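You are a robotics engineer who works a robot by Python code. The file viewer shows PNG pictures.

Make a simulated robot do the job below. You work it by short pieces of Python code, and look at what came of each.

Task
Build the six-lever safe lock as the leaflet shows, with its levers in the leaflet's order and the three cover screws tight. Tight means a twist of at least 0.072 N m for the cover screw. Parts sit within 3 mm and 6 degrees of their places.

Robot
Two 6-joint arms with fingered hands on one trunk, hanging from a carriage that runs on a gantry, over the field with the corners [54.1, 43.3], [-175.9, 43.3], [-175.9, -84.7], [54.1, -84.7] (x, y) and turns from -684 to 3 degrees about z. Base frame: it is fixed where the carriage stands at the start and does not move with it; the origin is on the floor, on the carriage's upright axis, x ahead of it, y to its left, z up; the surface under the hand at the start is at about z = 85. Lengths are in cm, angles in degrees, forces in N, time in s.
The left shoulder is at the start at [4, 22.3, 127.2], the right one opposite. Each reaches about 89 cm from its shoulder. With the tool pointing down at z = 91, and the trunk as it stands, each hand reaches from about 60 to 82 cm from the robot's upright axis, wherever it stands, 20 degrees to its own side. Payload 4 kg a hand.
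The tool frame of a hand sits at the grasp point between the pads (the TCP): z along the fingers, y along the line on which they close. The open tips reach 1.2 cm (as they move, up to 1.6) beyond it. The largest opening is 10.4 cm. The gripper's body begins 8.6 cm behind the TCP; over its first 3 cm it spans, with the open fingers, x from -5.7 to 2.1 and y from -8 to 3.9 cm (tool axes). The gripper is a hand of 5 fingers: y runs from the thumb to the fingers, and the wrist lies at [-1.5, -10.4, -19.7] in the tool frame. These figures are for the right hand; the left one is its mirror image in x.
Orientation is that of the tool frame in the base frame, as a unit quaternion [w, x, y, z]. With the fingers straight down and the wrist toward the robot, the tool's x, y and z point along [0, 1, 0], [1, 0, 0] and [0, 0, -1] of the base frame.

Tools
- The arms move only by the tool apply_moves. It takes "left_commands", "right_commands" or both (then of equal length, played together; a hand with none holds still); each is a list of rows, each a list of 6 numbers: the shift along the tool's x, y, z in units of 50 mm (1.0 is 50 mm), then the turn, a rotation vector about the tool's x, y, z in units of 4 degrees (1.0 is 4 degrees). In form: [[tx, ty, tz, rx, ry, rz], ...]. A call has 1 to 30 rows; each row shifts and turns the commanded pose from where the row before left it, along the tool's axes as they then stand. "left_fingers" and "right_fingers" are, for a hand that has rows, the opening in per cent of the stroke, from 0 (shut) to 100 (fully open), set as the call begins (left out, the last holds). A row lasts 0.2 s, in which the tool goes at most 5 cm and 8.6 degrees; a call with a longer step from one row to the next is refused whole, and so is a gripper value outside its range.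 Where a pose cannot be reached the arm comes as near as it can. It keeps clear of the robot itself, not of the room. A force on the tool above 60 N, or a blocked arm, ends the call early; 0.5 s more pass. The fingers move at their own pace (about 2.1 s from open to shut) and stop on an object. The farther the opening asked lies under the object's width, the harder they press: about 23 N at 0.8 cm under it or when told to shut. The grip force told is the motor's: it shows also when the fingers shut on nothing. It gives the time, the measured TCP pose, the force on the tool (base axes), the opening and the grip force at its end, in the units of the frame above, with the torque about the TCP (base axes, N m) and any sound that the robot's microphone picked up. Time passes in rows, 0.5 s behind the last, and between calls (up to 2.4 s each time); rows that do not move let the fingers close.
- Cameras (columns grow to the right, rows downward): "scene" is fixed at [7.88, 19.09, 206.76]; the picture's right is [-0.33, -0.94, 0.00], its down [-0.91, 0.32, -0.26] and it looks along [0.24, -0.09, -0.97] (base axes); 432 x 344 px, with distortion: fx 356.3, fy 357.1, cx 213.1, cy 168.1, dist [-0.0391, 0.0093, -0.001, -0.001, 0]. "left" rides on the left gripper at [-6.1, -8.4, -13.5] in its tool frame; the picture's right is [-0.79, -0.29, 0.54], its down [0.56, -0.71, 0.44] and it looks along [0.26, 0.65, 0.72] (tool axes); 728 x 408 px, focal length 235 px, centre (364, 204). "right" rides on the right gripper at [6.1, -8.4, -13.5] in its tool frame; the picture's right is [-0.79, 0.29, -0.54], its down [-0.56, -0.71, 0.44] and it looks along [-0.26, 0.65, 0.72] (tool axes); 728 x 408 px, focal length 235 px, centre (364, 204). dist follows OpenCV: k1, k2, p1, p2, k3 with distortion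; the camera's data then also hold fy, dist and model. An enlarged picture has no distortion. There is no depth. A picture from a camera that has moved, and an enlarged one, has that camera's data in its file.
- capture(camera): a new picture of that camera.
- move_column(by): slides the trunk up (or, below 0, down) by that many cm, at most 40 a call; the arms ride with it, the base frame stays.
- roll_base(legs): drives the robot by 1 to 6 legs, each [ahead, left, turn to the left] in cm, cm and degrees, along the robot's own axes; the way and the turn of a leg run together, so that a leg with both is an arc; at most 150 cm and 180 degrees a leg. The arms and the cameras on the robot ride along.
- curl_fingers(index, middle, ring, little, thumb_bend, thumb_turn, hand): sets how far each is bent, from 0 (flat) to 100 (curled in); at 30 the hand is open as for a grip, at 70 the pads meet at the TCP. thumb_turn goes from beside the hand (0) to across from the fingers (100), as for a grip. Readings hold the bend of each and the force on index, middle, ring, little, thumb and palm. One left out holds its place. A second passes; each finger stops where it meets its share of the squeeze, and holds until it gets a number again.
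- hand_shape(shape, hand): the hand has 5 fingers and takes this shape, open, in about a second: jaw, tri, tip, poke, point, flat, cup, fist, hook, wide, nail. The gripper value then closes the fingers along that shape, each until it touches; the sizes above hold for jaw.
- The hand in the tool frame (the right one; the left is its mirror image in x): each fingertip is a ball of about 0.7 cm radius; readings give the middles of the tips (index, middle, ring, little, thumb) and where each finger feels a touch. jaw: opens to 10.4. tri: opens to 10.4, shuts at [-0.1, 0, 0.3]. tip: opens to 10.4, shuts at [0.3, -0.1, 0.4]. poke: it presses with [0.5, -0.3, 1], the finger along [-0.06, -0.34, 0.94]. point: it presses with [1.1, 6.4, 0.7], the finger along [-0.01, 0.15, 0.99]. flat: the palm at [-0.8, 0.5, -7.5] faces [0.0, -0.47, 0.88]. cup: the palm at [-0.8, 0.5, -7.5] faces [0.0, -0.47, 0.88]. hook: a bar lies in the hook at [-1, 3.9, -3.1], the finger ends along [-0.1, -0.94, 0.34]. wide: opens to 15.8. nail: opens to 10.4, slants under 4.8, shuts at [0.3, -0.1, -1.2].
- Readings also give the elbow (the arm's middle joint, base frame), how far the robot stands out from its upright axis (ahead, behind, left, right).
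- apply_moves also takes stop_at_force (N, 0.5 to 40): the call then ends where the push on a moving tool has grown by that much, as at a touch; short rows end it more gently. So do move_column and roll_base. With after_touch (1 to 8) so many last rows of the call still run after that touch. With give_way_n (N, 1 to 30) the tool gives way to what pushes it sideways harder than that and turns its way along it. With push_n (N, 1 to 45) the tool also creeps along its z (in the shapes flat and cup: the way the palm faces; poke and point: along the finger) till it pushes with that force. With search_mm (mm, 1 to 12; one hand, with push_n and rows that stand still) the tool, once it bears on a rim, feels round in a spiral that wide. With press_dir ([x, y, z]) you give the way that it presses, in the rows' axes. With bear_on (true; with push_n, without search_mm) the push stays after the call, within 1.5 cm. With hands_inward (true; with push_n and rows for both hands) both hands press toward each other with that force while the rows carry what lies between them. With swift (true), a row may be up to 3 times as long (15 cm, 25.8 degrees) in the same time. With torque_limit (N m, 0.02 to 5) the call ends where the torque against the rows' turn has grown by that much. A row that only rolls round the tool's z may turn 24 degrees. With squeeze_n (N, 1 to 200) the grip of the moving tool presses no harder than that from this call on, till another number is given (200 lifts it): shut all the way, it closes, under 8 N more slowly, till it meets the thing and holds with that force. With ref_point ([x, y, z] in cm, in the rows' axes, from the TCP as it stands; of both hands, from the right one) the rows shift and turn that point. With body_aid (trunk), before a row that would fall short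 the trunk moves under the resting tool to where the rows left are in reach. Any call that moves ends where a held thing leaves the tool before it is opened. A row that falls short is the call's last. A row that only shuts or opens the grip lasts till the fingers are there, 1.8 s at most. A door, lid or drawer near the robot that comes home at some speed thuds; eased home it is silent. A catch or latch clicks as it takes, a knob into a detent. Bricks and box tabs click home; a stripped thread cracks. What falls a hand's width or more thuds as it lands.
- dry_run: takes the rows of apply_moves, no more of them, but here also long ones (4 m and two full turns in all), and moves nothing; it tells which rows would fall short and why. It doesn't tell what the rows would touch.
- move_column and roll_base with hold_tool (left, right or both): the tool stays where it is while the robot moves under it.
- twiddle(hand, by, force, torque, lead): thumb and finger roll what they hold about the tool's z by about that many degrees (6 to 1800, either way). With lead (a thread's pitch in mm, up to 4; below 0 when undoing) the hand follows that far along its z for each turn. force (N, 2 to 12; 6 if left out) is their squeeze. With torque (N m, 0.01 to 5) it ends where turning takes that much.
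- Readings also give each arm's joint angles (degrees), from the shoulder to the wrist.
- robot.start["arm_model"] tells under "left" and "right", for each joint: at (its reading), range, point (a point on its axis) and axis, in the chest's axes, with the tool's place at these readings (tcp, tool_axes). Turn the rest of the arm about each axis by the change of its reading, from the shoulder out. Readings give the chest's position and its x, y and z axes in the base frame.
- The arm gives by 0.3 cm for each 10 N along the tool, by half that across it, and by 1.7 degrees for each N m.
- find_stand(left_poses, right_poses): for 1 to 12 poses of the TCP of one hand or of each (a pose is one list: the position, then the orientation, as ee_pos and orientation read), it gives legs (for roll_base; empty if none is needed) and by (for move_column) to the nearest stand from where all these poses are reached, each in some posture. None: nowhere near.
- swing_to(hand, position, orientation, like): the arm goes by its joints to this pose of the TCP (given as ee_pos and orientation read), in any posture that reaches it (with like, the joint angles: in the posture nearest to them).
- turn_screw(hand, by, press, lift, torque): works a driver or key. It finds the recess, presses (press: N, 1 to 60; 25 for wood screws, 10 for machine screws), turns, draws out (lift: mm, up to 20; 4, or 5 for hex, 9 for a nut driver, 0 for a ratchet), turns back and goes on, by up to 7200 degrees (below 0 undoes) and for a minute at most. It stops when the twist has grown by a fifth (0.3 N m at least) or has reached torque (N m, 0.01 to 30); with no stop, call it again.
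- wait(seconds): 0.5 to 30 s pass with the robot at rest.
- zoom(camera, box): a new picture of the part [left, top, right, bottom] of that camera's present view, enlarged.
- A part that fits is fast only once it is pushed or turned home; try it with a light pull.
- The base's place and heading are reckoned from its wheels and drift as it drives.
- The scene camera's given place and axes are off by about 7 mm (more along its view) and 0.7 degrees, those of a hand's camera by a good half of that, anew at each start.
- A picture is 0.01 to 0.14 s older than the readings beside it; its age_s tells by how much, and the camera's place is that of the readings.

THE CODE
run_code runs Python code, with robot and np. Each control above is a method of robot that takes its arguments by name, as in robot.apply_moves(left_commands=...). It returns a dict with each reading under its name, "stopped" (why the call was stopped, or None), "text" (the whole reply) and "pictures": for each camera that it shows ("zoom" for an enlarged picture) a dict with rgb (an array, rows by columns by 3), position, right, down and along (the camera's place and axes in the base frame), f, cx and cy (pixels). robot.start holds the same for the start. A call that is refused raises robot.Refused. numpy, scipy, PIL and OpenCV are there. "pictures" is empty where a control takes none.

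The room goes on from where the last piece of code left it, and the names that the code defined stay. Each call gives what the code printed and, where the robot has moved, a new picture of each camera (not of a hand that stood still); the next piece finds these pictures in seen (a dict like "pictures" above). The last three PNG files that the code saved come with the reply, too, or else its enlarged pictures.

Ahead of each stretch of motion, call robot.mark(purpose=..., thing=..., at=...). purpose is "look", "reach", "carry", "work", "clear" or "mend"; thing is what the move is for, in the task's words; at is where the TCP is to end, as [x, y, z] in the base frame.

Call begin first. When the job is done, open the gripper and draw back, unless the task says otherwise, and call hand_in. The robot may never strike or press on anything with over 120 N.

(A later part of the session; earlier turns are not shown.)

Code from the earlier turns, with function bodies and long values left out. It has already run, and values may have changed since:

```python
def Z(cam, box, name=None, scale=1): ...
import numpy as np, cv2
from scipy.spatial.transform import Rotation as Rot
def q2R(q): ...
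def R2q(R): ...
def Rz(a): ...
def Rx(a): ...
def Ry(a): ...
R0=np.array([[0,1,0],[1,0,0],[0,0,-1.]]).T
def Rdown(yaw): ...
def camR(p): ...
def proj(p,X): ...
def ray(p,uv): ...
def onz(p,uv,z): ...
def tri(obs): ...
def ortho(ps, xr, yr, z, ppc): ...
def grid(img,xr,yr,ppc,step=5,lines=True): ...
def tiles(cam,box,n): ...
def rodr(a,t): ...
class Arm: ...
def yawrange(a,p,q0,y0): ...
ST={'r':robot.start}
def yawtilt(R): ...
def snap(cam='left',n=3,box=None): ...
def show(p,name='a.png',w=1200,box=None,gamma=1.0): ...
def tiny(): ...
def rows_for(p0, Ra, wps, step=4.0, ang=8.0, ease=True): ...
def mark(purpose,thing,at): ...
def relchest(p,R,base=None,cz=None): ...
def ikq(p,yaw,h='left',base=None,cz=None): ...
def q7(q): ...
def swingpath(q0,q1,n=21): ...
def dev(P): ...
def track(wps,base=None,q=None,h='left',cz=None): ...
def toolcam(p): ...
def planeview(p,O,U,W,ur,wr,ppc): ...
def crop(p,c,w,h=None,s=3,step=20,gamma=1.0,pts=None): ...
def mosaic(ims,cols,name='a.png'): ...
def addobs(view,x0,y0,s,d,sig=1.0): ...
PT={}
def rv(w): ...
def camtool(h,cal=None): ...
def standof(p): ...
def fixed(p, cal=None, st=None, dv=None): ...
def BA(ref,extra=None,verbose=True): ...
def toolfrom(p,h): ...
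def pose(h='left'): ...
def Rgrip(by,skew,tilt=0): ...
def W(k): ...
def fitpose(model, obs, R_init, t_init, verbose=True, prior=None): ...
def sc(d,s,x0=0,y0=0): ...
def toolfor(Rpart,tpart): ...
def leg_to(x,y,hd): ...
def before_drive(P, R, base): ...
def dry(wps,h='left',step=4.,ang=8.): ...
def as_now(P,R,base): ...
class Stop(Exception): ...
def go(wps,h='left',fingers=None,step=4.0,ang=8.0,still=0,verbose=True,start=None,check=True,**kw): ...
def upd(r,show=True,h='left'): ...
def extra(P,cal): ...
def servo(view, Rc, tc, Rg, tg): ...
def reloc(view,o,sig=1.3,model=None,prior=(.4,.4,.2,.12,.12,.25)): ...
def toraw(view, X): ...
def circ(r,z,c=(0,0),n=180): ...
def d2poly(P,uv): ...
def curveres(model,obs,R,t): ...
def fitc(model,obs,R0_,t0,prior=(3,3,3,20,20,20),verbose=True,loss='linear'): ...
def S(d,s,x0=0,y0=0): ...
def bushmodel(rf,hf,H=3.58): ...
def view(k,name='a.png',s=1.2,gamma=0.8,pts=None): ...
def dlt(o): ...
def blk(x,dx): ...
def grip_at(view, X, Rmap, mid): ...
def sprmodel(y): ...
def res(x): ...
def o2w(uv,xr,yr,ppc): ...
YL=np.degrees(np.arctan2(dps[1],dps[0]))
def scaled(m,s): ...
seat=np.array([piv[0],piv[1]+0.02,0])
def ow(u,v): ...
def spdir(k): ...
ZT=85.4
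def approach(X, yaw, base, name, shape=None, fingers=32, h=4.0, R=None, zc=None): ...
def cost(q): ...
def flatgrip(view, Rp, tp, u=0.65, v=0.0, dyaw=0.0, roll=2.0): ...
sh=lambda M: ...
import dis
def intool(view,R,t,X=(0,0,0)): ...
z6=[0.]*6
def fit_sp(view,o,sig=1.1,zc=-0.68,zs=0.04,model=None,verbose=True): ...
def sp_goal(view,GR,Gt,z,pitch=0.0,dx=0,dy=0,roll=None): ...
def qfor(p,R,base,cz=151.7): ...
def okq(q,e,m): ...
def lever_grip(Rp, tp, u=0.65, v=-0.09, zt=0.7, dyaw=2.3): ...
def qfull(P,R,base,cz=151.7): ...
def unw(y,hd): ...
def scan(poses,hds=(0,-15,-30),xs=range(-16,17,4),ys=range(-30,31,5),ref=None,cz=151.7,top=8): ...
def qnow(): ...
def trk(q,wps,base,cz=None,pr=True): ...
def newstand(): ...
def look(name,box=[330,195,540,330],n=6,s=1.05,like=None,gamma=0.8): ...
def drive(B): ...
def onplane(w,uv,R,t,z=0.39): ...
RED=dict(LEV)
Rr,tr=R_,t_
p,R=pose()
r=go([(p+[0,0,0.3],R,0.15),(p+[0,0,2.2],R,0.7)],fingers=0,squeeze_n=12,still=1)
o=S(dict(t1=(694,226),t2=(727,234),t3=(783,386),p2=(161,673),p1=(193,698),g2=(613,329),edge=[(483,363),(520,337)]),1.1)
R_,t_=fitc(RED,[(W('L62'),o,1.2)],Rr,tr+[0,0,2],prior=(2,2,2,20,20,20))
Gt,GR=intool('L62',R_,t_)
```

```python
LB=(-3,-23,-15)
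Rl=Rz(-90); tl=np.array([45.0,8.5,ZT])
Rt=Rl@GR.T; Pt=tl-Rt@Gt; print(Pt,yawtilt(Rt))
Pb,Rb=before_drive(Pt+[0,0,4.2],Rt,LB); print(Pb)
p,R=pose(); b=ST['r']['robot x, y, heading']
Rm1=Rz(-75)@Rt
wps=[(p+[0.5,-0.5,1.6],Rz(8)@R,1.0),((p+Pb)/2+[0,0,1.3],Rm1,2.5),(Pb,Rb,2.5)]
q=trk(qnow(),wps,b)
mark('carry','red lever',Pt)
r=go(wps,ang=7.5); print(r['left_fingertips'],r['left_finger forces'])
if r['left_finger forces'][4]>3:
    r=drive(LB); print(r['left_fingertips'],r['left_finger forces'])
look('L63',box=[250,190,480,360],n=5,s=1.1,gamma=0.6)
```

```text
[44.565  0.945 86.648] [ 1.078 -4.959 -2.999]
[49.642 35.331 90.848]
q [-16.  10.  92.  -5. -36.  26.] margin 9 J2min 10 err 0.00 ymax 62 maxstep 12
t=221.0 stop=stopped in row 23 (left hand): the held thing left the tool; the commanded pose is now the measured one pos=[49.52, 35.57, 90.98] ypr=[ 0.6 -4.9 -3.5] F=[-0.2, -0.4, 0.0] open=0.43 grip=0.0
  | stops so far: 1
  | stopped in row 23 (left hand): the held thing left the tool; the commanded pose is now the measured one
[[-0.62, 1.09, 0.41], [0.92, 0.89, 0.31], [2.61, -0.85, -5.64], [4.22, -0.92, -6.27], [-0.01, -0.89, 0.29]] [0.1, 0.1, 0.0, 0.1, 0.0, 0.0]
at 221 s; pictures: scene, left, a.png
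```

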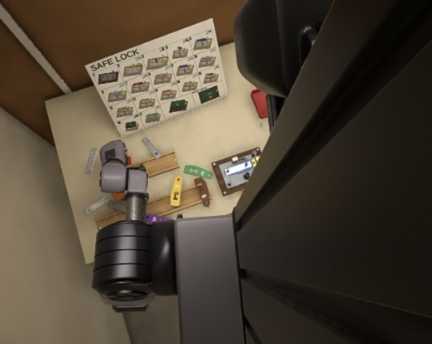

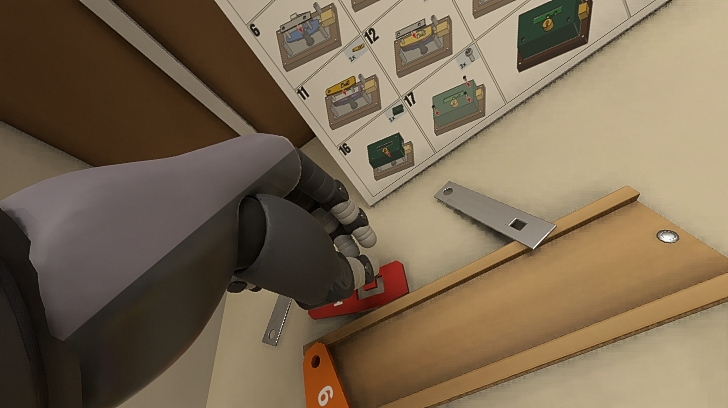

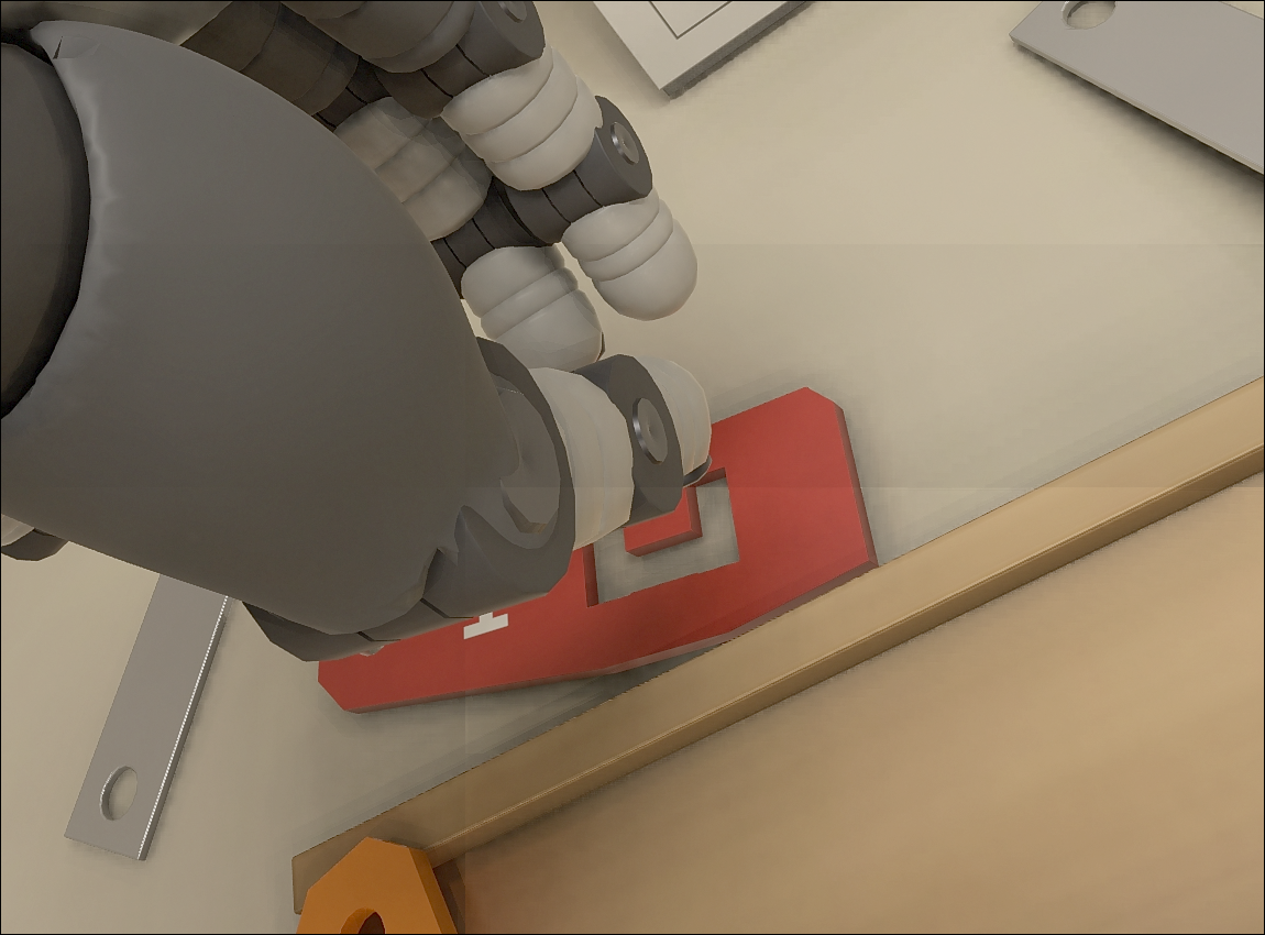

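```python
o=S(dict(t1=(806,387),t2=(837,404),t3=(872,561),p1=(345,709),p2=(318,679),g2=(724,468),g1=(739,562),g3=(587,606)),1.1)
w=W('L63')
Rr,tr=fitc(RED,[(w,o,1.2)],Rz(-100),np.array([51.5,42,ZT]),prior=(3,3,1,5,5,20))
for uv in [(1264,378),(293,858)]: print(onz(w,np.array(uv)/1.1,ZT+1.15))
print('orange',onz(w,np.array([(368,838),(415,848),(310,890)])/1.1,ZT+1.55))
print('S5',onz(w,np.array([(65,835),(142,860),(120,792)])/1.1,ZT+.1))
print('thumb',Rr@[0.65,-3.9,0]+tr, Rr@[0.65,-2.6,0]+tr)
```

```text
t [50.931 43.715 85.46 ] ypr [-100.127   -0.08     3.009] rms 0.84 max 1.9 sd [0.03 0.04 0.05 0.43 0.97 0.21]
[[47.544 28.994 86.55 ]]
[[47.636 45.112 86.55 ]]
orange [[47.235 43.334 86.95 ]
 [46.808 42.514 86.95 ]
 [46.932 44.473 86.95 ]]
S5 [[50.365 51.408 85.5  ]
 [49.242 49.427 85.5  ]
 [50.606 50.032 85.5  ]]
thumb [46.982 43.759 85.256] [48.26  43.531 85.324]
at 221 s; pictures: none, as the robot has not moved
```

```python
e=Rot.from_matrix(Rr).as_euler('ZYX',degrees=True); Rr=Rz(e[0]); 
Pg,Rg=flatgrip('L63',Rr,np.r_[tr[:2],ZT],u=0.65,v=0.05,dyaw=2.3); print('flatgrip',Pg,yawtilt(Rg))
Pg2,Rg2=lever_grip(Rr,np.r_[tr[:2],ZT],v=0.05,zt=1.165); print(grip_at('L63',Pg2,Rg2,[0,0,0])[0])
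dis.dis(flatgrip)
```

```text
flatgrip [50.998 42.967 86.115] [-7.827  2.     0.   ]
[50.866 43.066 86.565]
  5           RESUME                   0

  7           LOAD_FAST                1 (Rp)
              LOAD_GLOBAL              1 (Rz + NULL)
              LOAD_CONST               1 (90)
              LOAD_FAST                5 (dyaw)
              BINARY_OP                0 (+)
              CALL                     1
              BINARY_OP                4 (@)
              LOAD_GLOBAL              2 (R0)
              BINARY_OP                4 (@)
              LOAD_GLOBAL              5 (Rx + NULL)
              LOAD_FAST                6 (roll)
              CALL                     1
              BINARY_OP                4 (@)
              STORE_FAST               7 (Rm)

  8           LOAD_GLOBAL              7 (grip_at + NULL)
              LOAD_FAST_LOAD_FAST      1 (view, Rp)
              LOAD_FAST_LOAD_FAST     52 (u, v)
              LOAD_CONST               2 (0)
              BUILD_LIST               3
              BINARY_OP                4 (@)
              LOAD_FAST                2 (tp)
              BINARY_OP                0 (+)
              LOAD_FAST                7 (Rm)
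              BUILD_LIST               0
              LOAD_CONST               3 ((0.08, -0.12, 0.72))
              LIST_EXTEND              1
              CALL                     4
              RETURN_VALUE
at 221 s; pictures: none, as the robot has not moved
```

```python
def pivot_grip(view,Rp,tp,u=0.65,v=-0.05,roll=1.0,zt=1.165,dyaw=2.3):
    Rm=Rp@Rz(90+dyaw)@R0@Rx(roll)
    return grip_at(view,Rp@[u,v,0]+tp,Rm,[0,0,zt])
Pg,Rg=pivot_grip('L63',Rr,np.r_[tr[:2],ZT],v=0.08)
mark('mend','red lever',Pg)
r=go([(Pg+[-0.2,-2,3.2],Rg,2.5),(Pg+[0,0,1.7],Rg,1.2)],fingers=28,ang=4,still=1); print(r['left_fingertips'])
look('L64',box=[250,190,480,360],n=5,s=1.1,gamma=0.7)
```

```text
t=222.8 stop=None pos=[50.89, 43.16, 88.3] ypr=[-7.7  1.2  0.2] F=[-1.2, 0.5, 0.0] open=3.07 grip=0.1
  | stops so far: 1
[[-0.66, 2.21, 0.33], [0.96, 2.23, 0.38], [2.61, -0.85, -5.64], [4.22, -0.92, -6.27], [-0.03, -2.29, 0.32]]
at 223 s; pictures: scene, left, a.png
```

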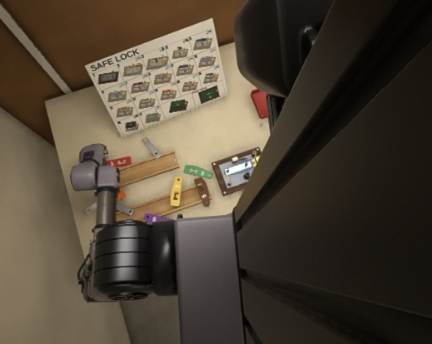

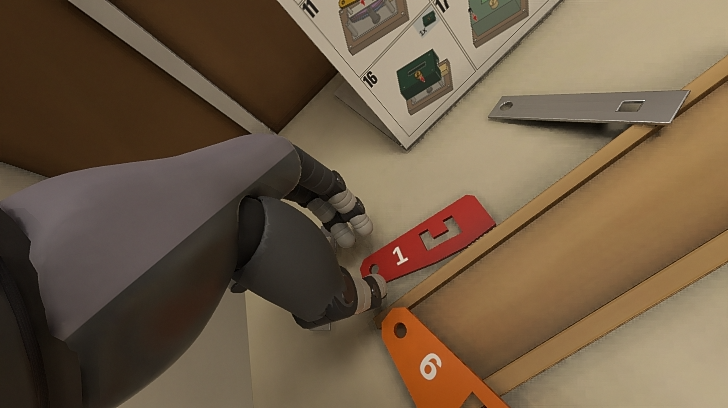

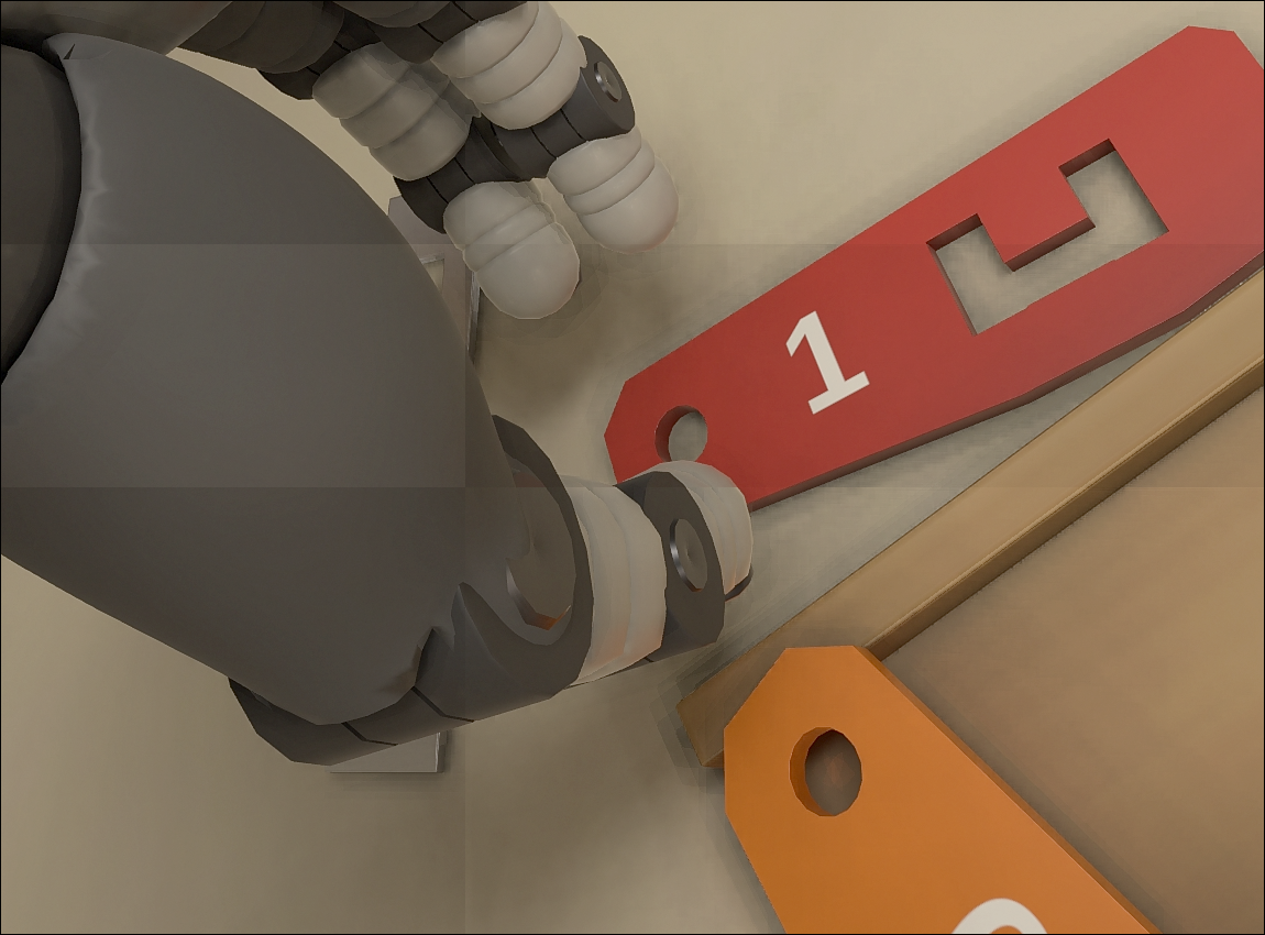

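```python
o=S(dict(c=(682,435),p3=(604,435),p4=(624,382),t1=(1188,26),t2=(1234,31),g2=(1110,139),g1=(1168,231),g3=(976,334),g4=(927,243)),1.1)
w=W('L64')
Rr,tr=fitc(RED,[(w,o,1.2)],Rr,np.r_[tr[:2],ZT],prior=(1,1,.3,.3,.3,3))
print('rib',onz(w,np.array([(677,705),(1264,270)])/1.1,tr[2]+1.2))
Pg,Rg=pivot_grip('L64',Rz(Rot.from_matrix(Rr).as_euler('ZYX',degrees=True)[0]),tr,v=0.06); print(Pg,pose()[0])
r=go([(Pg+[0,0,0.5],Rg,0.6),(Pg+[0,0,-0.4],Rg,0.2)],stop_at_force=3); print(r['left_fingertips'],r['left_finger forces'])
look('L65',box=[300,170,530,340],n=5,s=1.1,gamma=0.7)
```

```text
t [50.969 43.765 85.275] ypr [-99.463   0.339   0.022] rms 0.70 max 1.3 sd [0.02 0.01 0.03 0.23 0.29 0.14]
rib [[47.705 45.148 86.475]
 [47.667 36.442 86.475]]
[50.942 43.111 86.439] [50.868 43.051 88.278]
t=225.2 stop=stopped in row 8 (left hand): the force on the tool changed by as much as was asked; the commanded pose now lies on the row's line, as far along as the tool got pos=[50.95, 43.03, 86.31] ypr=[-7.2  1.   0.1] F=[-0.2, -0.6, 1.3] open=3.1 grip=0.1
  | left_touch: [[-1.06, 2.18, 1.16], -, -, -, -]
  | stops so far: 1
  | stopped in row 8 (left hand): the force on the tool changed by as much as was asked; the commanded pose now lies on the row's line, as far along as the tool got
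[[-0.75, 2.07, 0.38], [0.96, 2.23, 0.38], [2.61, -0.85, -5.64], [4.22, -0.92, -6.27], [-0.03, -2.29, 0.32]] [0.9, 0.1, 0.0, 0.0, 0.0, 0.1]
at 225 s; pictures: scene, left, a.png
```

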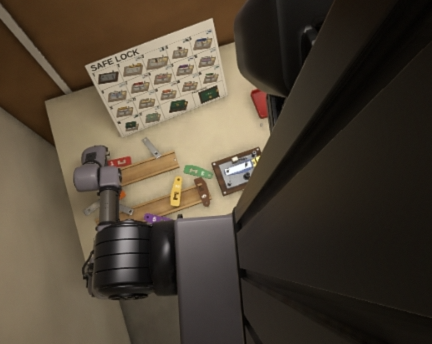

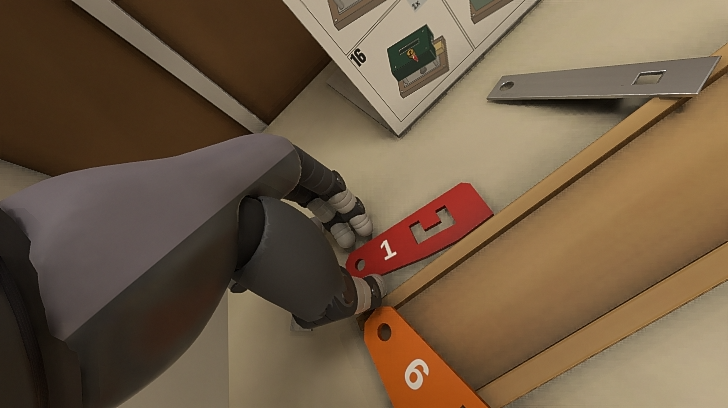

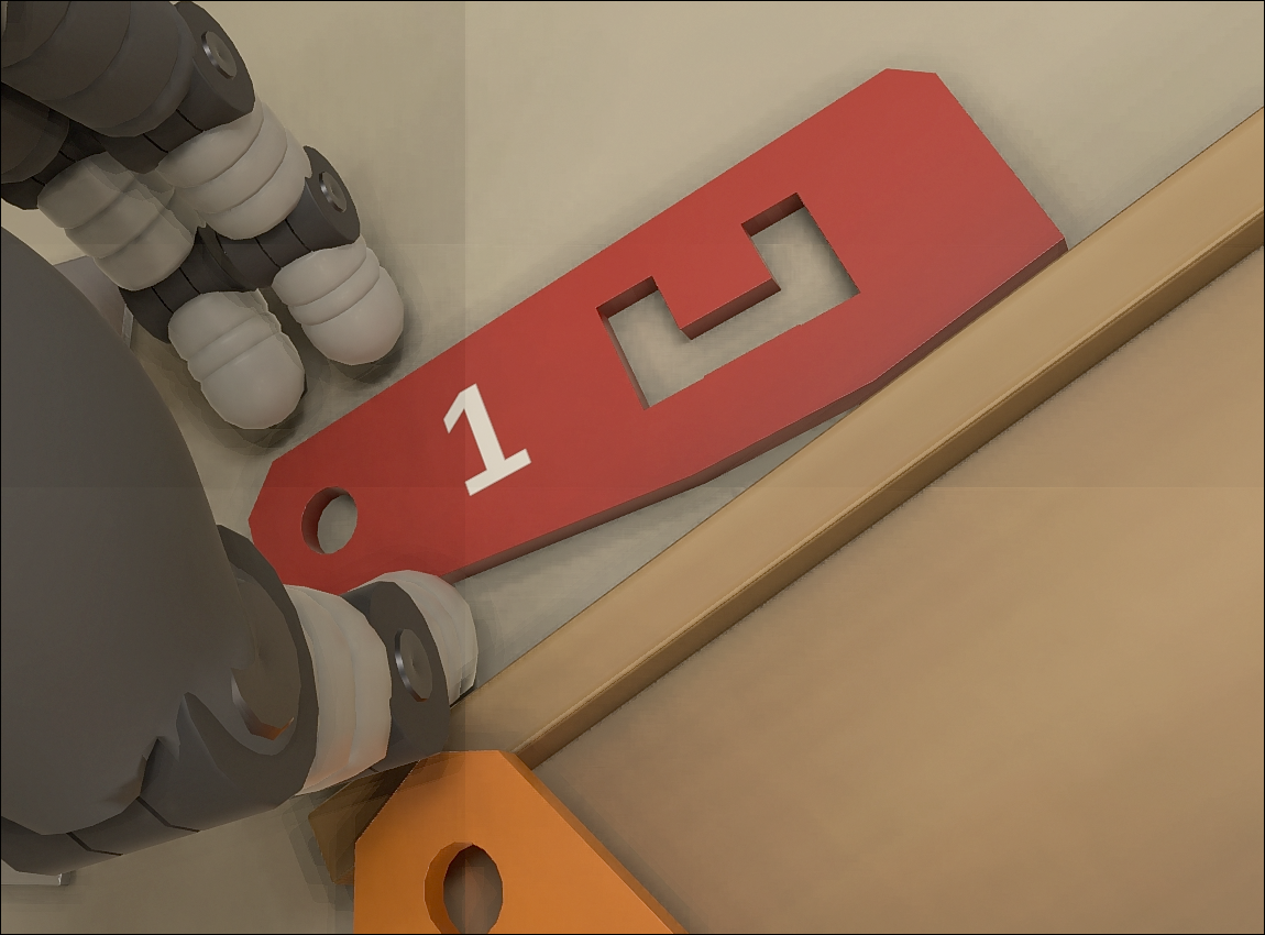

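```python
r=upd(robot.apply_moves(left_commands=[z6]*3,push_n=4)); print(r['left_fingertips'],r['left_finger forces'])
r=upd(robot.apply_moves(left_commands=[z6]*5,left_fingers=0,squeeze_n=14,push_n=4)); print(r['left_fingertips'],r['left_finger forces'])
look('L66',box=[300,170,530,340],n=5,s=1.1,gamma=0.7)
```

```text
t=226.0 stop=None pos=[51.04, 43.1, 86.23] ypr=[-7.4  1.   0.1] F=[-0.67, -0.76, 3.42] open=3.07 grip=0.1
  | left_touch: [[-1.12, 2.17, 1.23], -, -, -, -]
  | stops so far: 1
[[-0.75, 2.07, 0.38], [0.96, 2.23, 0.38], [2.61, -0.85, -5.64], [4.22, -0.92, -6.27], [-0.03, -2.29, 0.32]] [3.9, 0.1, 0.1, 0.0, 0.1, 0.0]
t=227.7 stop=None pos=[51.15, 43.18, 86.27] ypr=[-7.4  1.1  0.2] F=[0.7, -0.32, 3.92] open=1.87 grip=5.4
  | left_touch: [[-0.69, 1.11, 0.84], [0.92, 1.07, 0.78], -, -, [-0.04, -1.45, 0.96]]
  | stops so far: 1
[[-0.67, 1.27, 0.28], [1.0, 1.41, 0.27], [2.56, -0.71, -5.99], [4.17, -0.88, -6.48], [-0.02, -1.38, 0.23]] [1.1, 1.6, 0.0, 0.0, 4.3, 0.1]
at 228 s; pictures: scene, left, a.png
```

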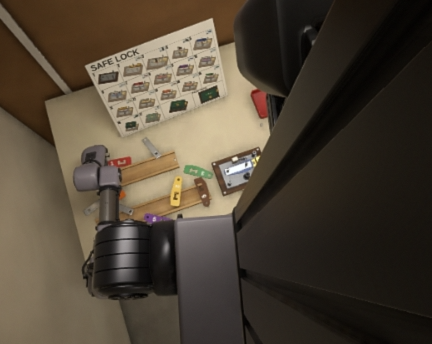

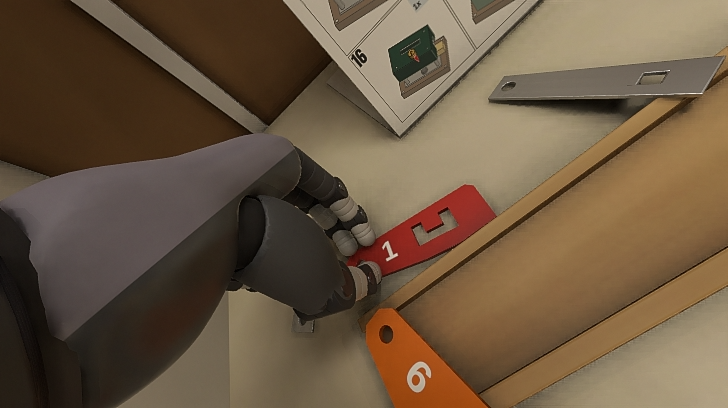

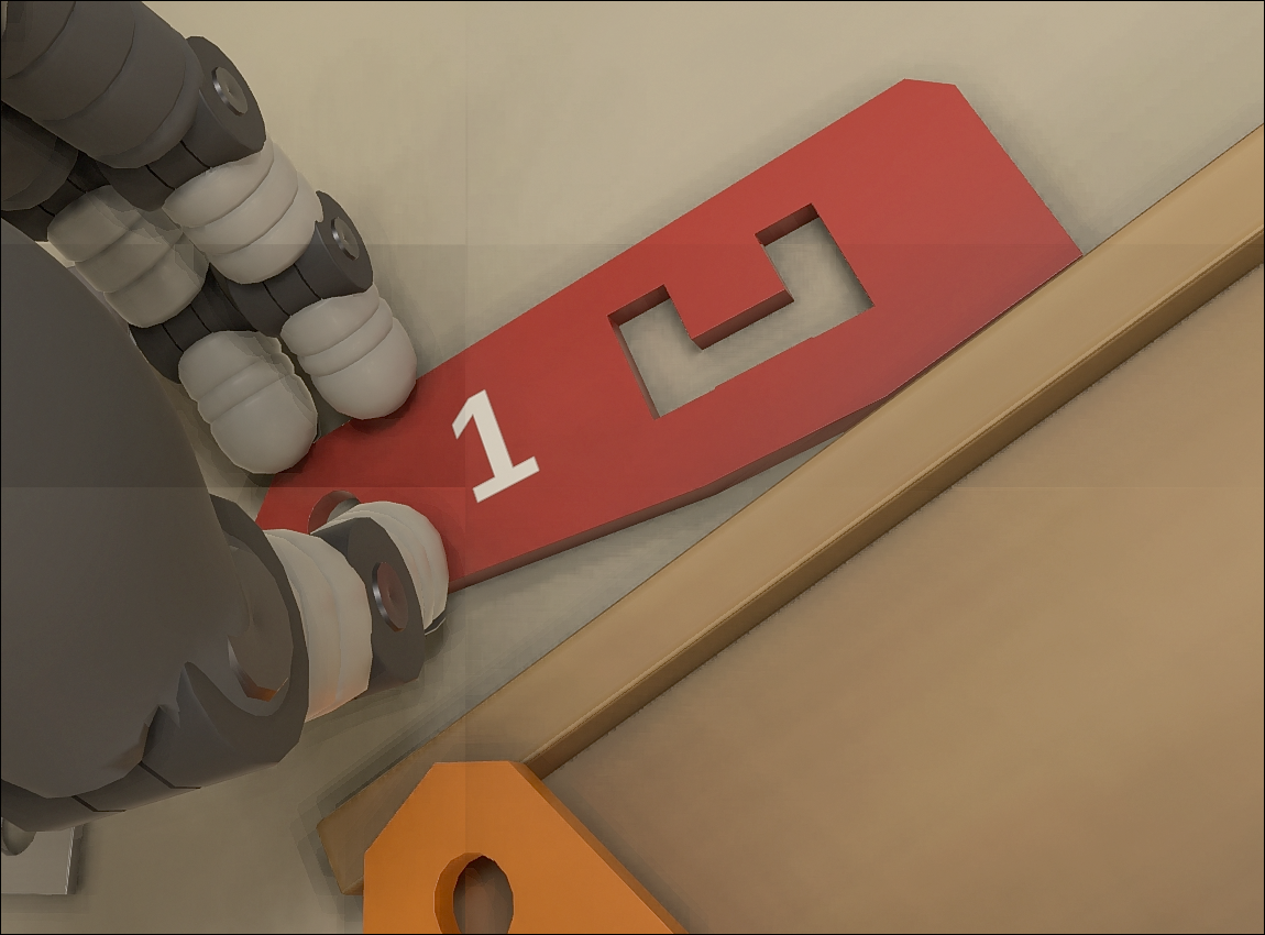

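```python
r=upd(robot.apply_moves(left_commands=[z6]*2)); print(r['left_fingertips'],r['left_finger forces'],r['left_bend'])
```

```text
t=228.6 stop=None pos=[51.15, 43.16, 86.32] ypr=[-7.4  0.9  0.2] F=[0.32, -0.63, 5.15] open=1.57 grip=10.6
  | left_touch: [[-0.77, 1.03, 0.87], [1.08, 1.12, 0.88], -, -, [0.05, -1.46, 0.98]]
  | stops so far: 1
[[-0.67, 1.05, 0.23], [1.07, 1.29, 0.32], [2.7, -0.56, -6.17], [4.24, -0.93, -6.68], [-0.02, -1.38, 0.23]] [2.7, 4.1, 0.1, 0.1, 6.4, 0.1] [69.0, 66.0, 99.0, 100.0, 64.0, 100.0]
at 229 s; pictures: scene
```

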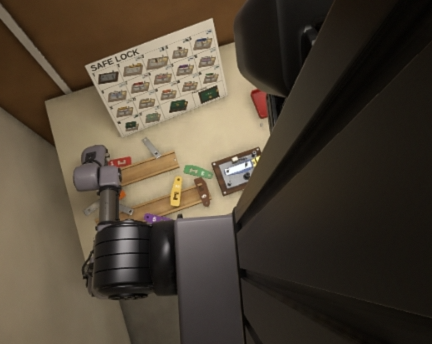

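```python
p,R=pose()
r=go([(p+[0,0,0.4],R,0.2),(p+[0.2,0,1.8],R,0.7)],squeeze_n=11,still=1); print(r['left_fingertips'],r['left_finger forces'],r['left_bend'])
look('L67',box=[300,170,530,340],n=5,s=1.1,gamma=0.7)
```

```text
t=230.1 stop=None pos=[51.1, 43.11, 87.75] ypr=[-7.1  1.1  0.2] F=[-0.4, 0.3, -0.1] open=1.48 grip=10.7
  | left_touch: [[-0.97, 1.09, 1.14], [1.1, 1.07, 1.15], -, -, [0.19, -1.42, 0.93]]
  | stops so far: 1
[[-0.67, 1.05, 0.23], [0.98, 1.41, 0.42], [2.7, -0.52, -6.56], [4.32, -0.75, -7.0], [-0.01, -1.33, 0.19]] [2.8, 4.4, 0.0, 0.0, 6.9, 0.0] [68.0, 65.0, 100.0, 100.0, 64.0, 100.0]
at 230 s; pictures: scene, left, a.png
```

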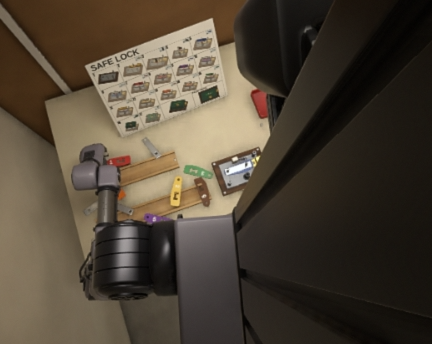

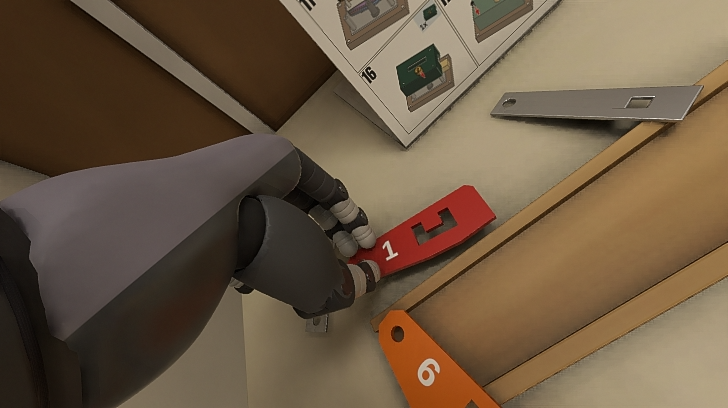

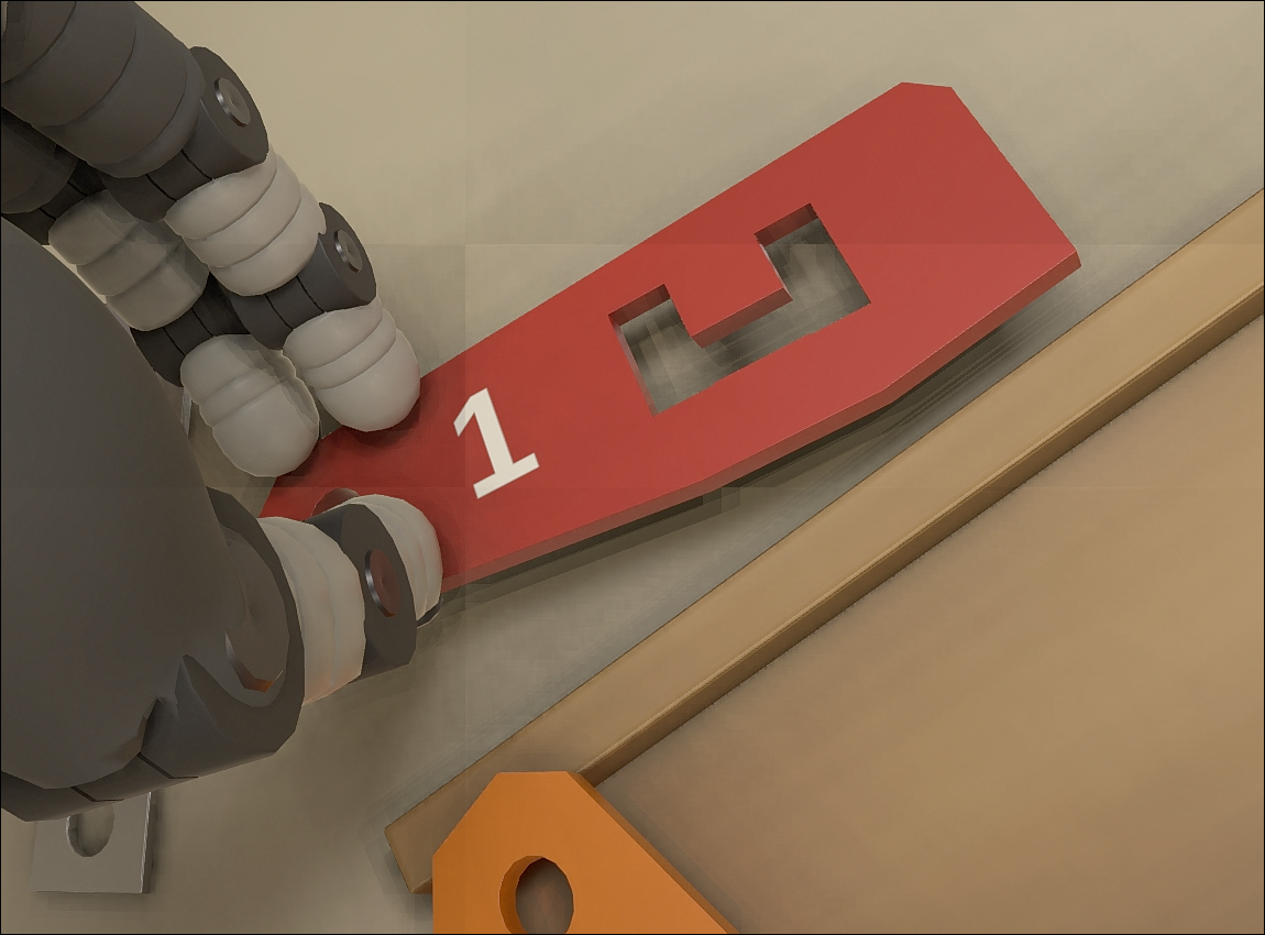

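```python
o=S(dict(t1=(902,82),t2=(951,87),t3=(1076,250),g2=(810,203),g1=(871,302),g3=(654,414),g4=(608,315),edge=[(425,375),(600,267)]),1.1)
R_,t_=fitc(RED,[(W('L67'),o,1.2)],Rr,tr+[0,0,1.5],prior=(1,1,1,5,5,5))
Gt,GR=intool('L67',R_,t_); print(Gt,Rot.from_matrix(R0@GR).as_euler('ZYX',degrees=True))
LB=(-3,-23,-15)
def carry_to_lock(name,z=93.1,LB=LB,mid=None,step=2.5,ang=6):
    Rt=Rz(YL)@GR.T; Pt=np.array([seat[0],seat[1],z])-Rt@Gt
    Pb,Rb=before_drive(Pt,Rt,LB); p,R=pose(); b=ST['r']['robot x, y, heading']
    d=Pb-p; wps=[(p+[0.1*d[0],0.1*d[1],0.45*d[2]],R,1.2)]+(mid or [])+[(Pb,Rb,step)]
    trk(qnow(),wps,b); mark('carry',name,Pt)
    r=go(wps,ang=ang); print(r['left_finger forces'])
    if r['stopped'] or r['left_finger forces'][4]<2: raise Stop('check')
    r=drive(LB); print(r['left_fingertips'],r['left_finger forces'])
carry_to_lock('red lever')
look('L68',box=[320,160,560,385],n=5,s=1.0)
```

```text
t [51.071 43.756 86.824] ypr [-100.238    1.039   -1.154] rms 1.15 max 2.3 sd [0.04 0.01 0.07 0.53 0.64 0.28]
[ 0.675 -0.128  1.035] [-92.978   0.831  -0.145]
q [-33.  12. 111.  -8. -43.  32.] margin 33 J2min 12 err 0.00 ymax 46 maxstep 6
t=232.2 stop=None pos=[39.15, 37.89, 94.22] ypr=[ 3.4  0.3 -1.2] F=[1.0, 0.2, -0.8] open=1.47 grip=10.8
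  | left_touch: [[-1.01, 1.06, 1.13], [1.12, 1.1, 1.12], -, -, [0.19, -1.39, 1.0]]
  | stops so far: 1
[2.8, 4.5, 0.1, 0.1, 6.8, 0.0]
t=234.5 stop=None pos=[33.96, 3.27, 94.16] ypr=[ 3.1  0.2 -1.1] F=[-0.2, 0.2, -1.0] open=1.47 grip=11.3
  | left_touch: [[-0.98, 1.09, 1.11], [1.18, 1.08, 1.11], -, -, [0.27, -1.43, 1.01]]
  | stops so far: 1
base [-2.94, -23.61, -15.5]
[[-0.67, 1.05, 0.23], [0.98, 1.41, 0.42], [2.7, -0.52, -6.56], [4.32, -0.75, -7.0], [-0.01, -1.33, 0.19]] [2.8, 4.4, 0.1, 0.0, 6.8, 0.0]
at 235 s; pictures: scene, right, left, a.png
```

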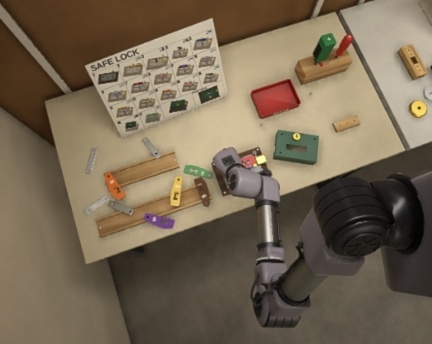

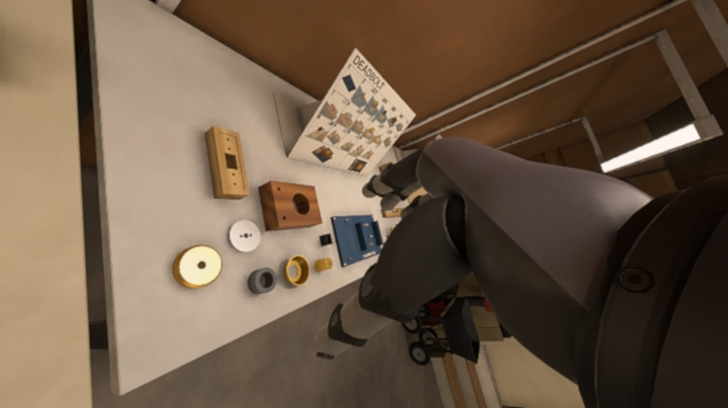

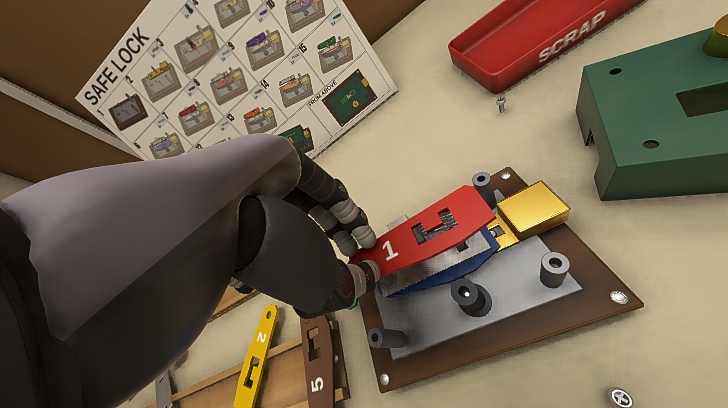

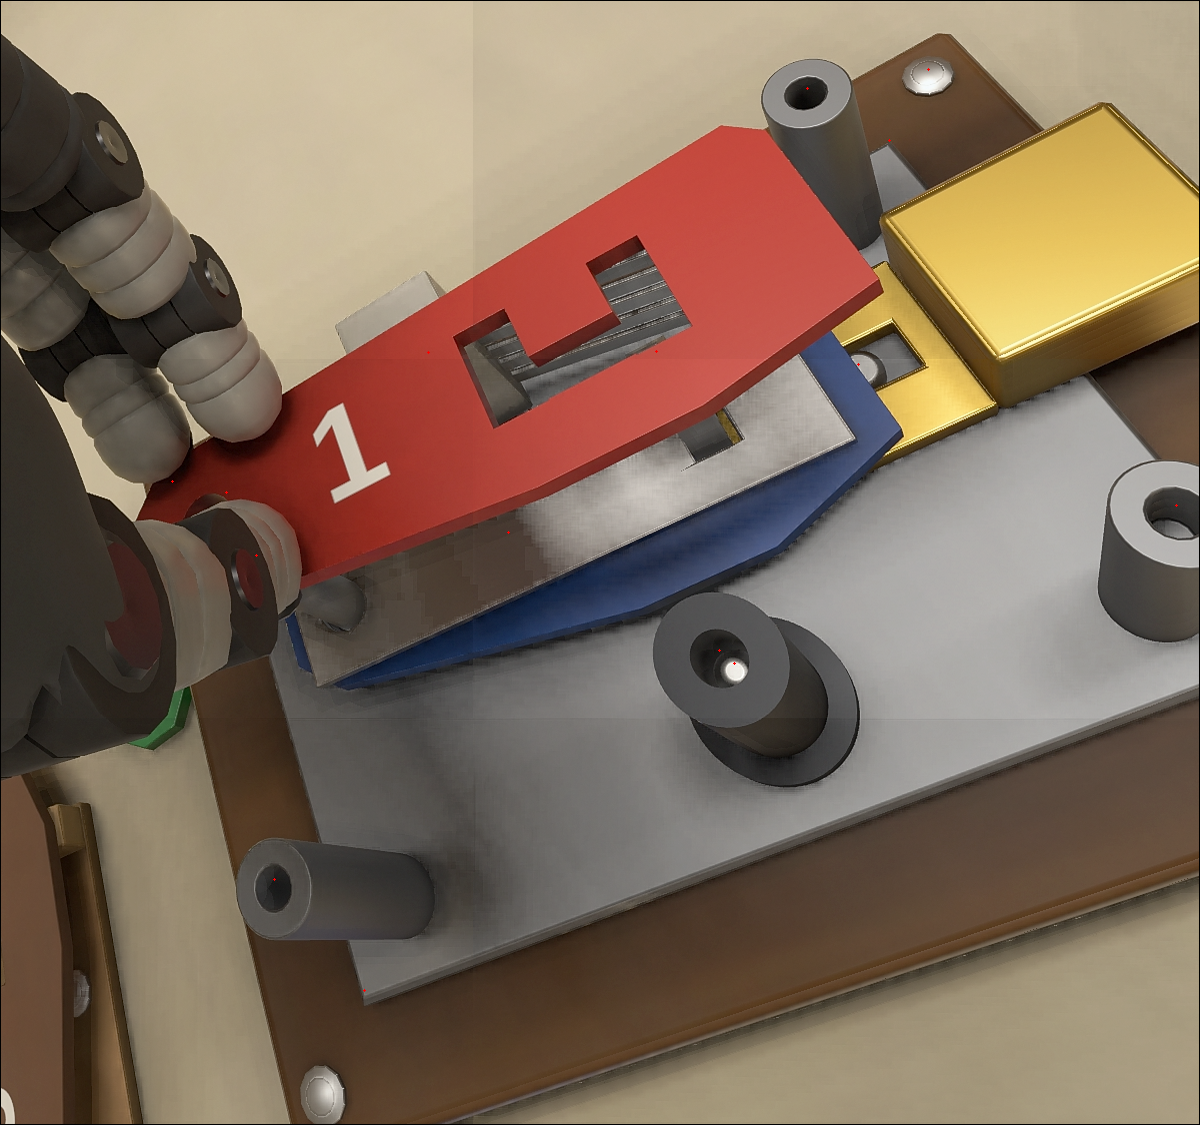

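```python
reloc('L68',dict(bushtop=(721,659),PL=(273,888),PF=(807,93),PN=(1173,513),cNL=(365,998),wNL=(322,1096),wFR=(928,76),cFR=(889,145)))
def fit_lev(view,M,o,sig=1.2,prior=(.15,.15,.1,3,3,3)):
    global GR,Gt
    w=W(view); R_,t_=fitc(M,[(w,o,sig)],w['tR']@GR,w['tp']+w['tR']@Gt,prior=prior)
    Gt,GR=intool(view,R_,t_); print('in tool',Gt.round(2),Rot.from_matrix(R0@GR).as_euler('ZYX',degrees=True).round(1)); return R_,t_
R_,t_=fit_lev('L68',RED,dict(t1=(720,125),t2=(765,129),t3=(879,279),g2=(638,235),g1=(691,325),g3=(495,427),g4=(453,337),edge=[(285,394),(560,223)]))
Pn,Rn=servo('L68',R_,t_,Rz(YL+0.2),np.r_[seat[:2],92.15]); print(Pn,yawtilt(Rn))
r=go([(Pn,Rn,0.5)],still=1)
look('L69',box=[320,160,560,385],n=5,s=1.0,like='L68')
```

```text
reloc L68 [ 0.075 -0.06   0.036  0.048 -0.016 -0.082] px [2.7 1.6 1.6 2.8 0.5 0.4 1.4 1. ]
t [33.782  3.897 93.165] ypr [-90.154  -0.672  -0.3  ] rms 1.29 max 2.8 sd [0.03 0.01 0.06 0.46 0.62 0.25]
in tool [ 0.67 -0.12  1.08] [-93.1   0.5  -0.1]
[33.793  3.539 93.196] [ 3.453 -0.048 -0.502]
t=235.5 stop=None pos=[33.56, 3.38, 93.01] ypr=[ 3.5  0.2 -0.6] F=[0.1, 0.8, -0.6] open=1.47 grip=10.8
  | left_touch: [[-0.99, 1.16, 1.08], [1.08, 1.12, 1.12], -, -, [0.24, -1.48, 1.05]]
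  | stops so far: 1
at 235 s; pictures: scene, left, a.png
```

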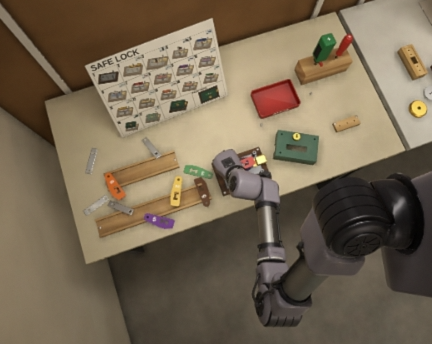

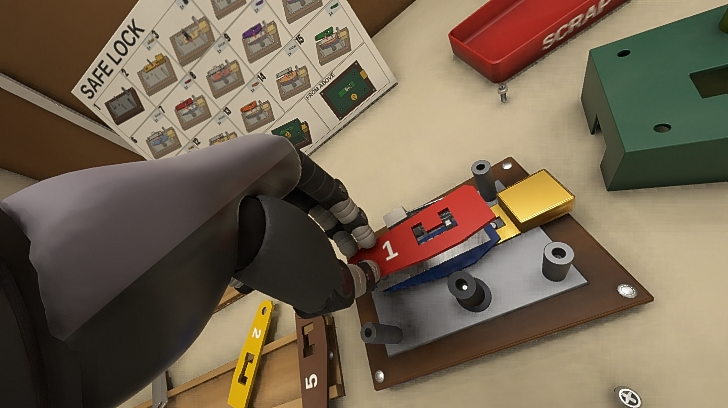

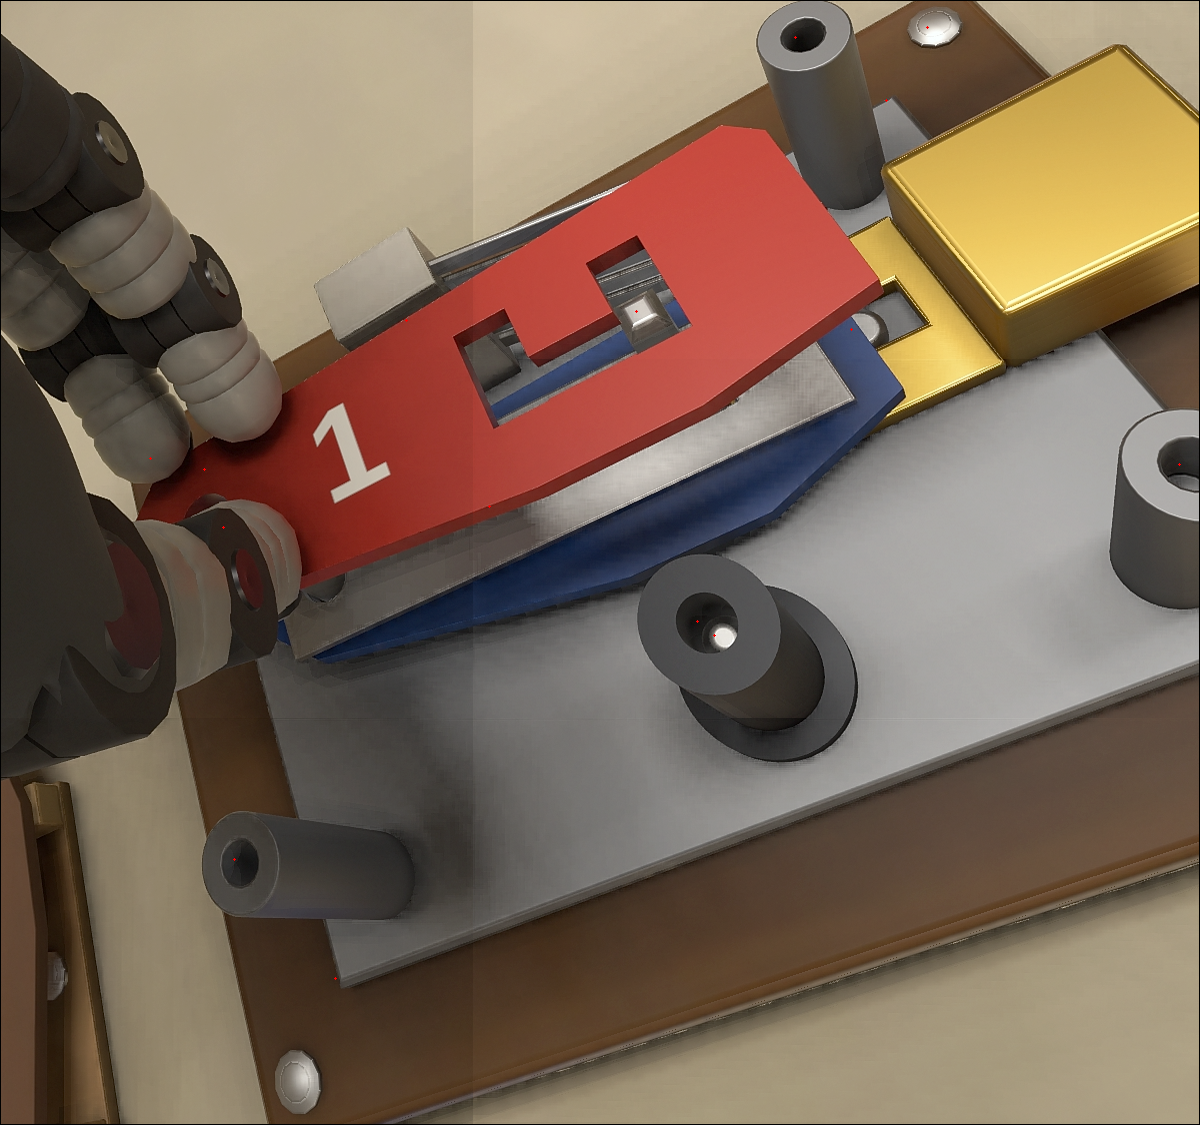

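```python
reloc('L69',dict(bushtop=(708,624),PL=(240,863),PF=(803,35),PN=(1188,466),cNL=(342,984),wNL=(298,1081),wFR=(935,27),cFR=(892,99)))
R_,t_=fit_lev('L69',RED,dict(t1=(720,125),t2=(765,129),t3=(879,279),g2=(638,235),g1=(691,325),g3=(495,427),g4=(453,337),edge=[(285,394),(560,223)]))
print('stump',onz(W('L69'),(641,310),PT['stump'][2]))
Pn,Rn=servo('L69',R_,t_,Rz(YL+0.2),np.r_[seat[:2],92.15]); print(Pn-pose()[0],yawtilt(Rn))
```

```text
reloc L69 [ 0.133  0.008  0.047  0.129  0.03  -0.133] px [2.8 1.  2.3 3.1 2.9 2.  1.7 1.1]
t [33.593  4.085 92.121] ypr [-89.802  -0.23   -0.076] rms 1.28 max 2.8 sd [0.03 0.01 0.06 0.46 0.62 0.25]
in tool [ 0.67 -0.12  1.09] [-93.2   0.4  -0.1]
stump [[33.759 -2.603 91.78 ]]
[0.114 0.049 0.027] [ 3.548 -0.068 -0.49 ]
at 235 s; pictures: none, as the robot has not moved
```

```python
r=go([(Pn+[0,0,-0.1],Rn,0.2),(Pn+[0,0,-1.0],Rn,0.3),(Pn+[0,0,-3.0],Rn,0.5),(Pn+[0,0,-3.45],Rn,0.25)],stop_at_force=2.5)
print(r['left_fingertips'],r['left_finger forces'])
look('L70',box=[320,130,560,355],n=5,s=1.0,like='L69')
```

```text
t=238.3 stop=stopped in row 10 (left hand): the force on the tool changed by as much as was asked; the commanded pose now lies on the row's line, as far along as the tool got pos=[33.71, 3.55, 89.9] ypr=[ 3.6  0.  -0.2] F=[-0.4, 0.6, 0.3] open=1.48 grip=9.9
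  | left_touch: [[-1.01, 1.12, 1.14], [1.07, 1.13, 1.14], -, -, [0.26, -1.49, 1.07]]
  | stops so far: 1
  | stopped in row 10 (left hand): the force on the tool changed by as much as was asked; the commanded pose now lies on the row's line, as far along as the tool got
[[-0.67, 1.05, 0.23], [0.99, 1.29, 0.28], [2.7, -0.52, -6.56], [4.32, -0.75, -7.0], [-0.01, -1.33, 0.19]] [2.4, 4.9, 0.0, 0.0, 7.2, 0.0]
at 238 s; pictures: scene, left, a.png
```

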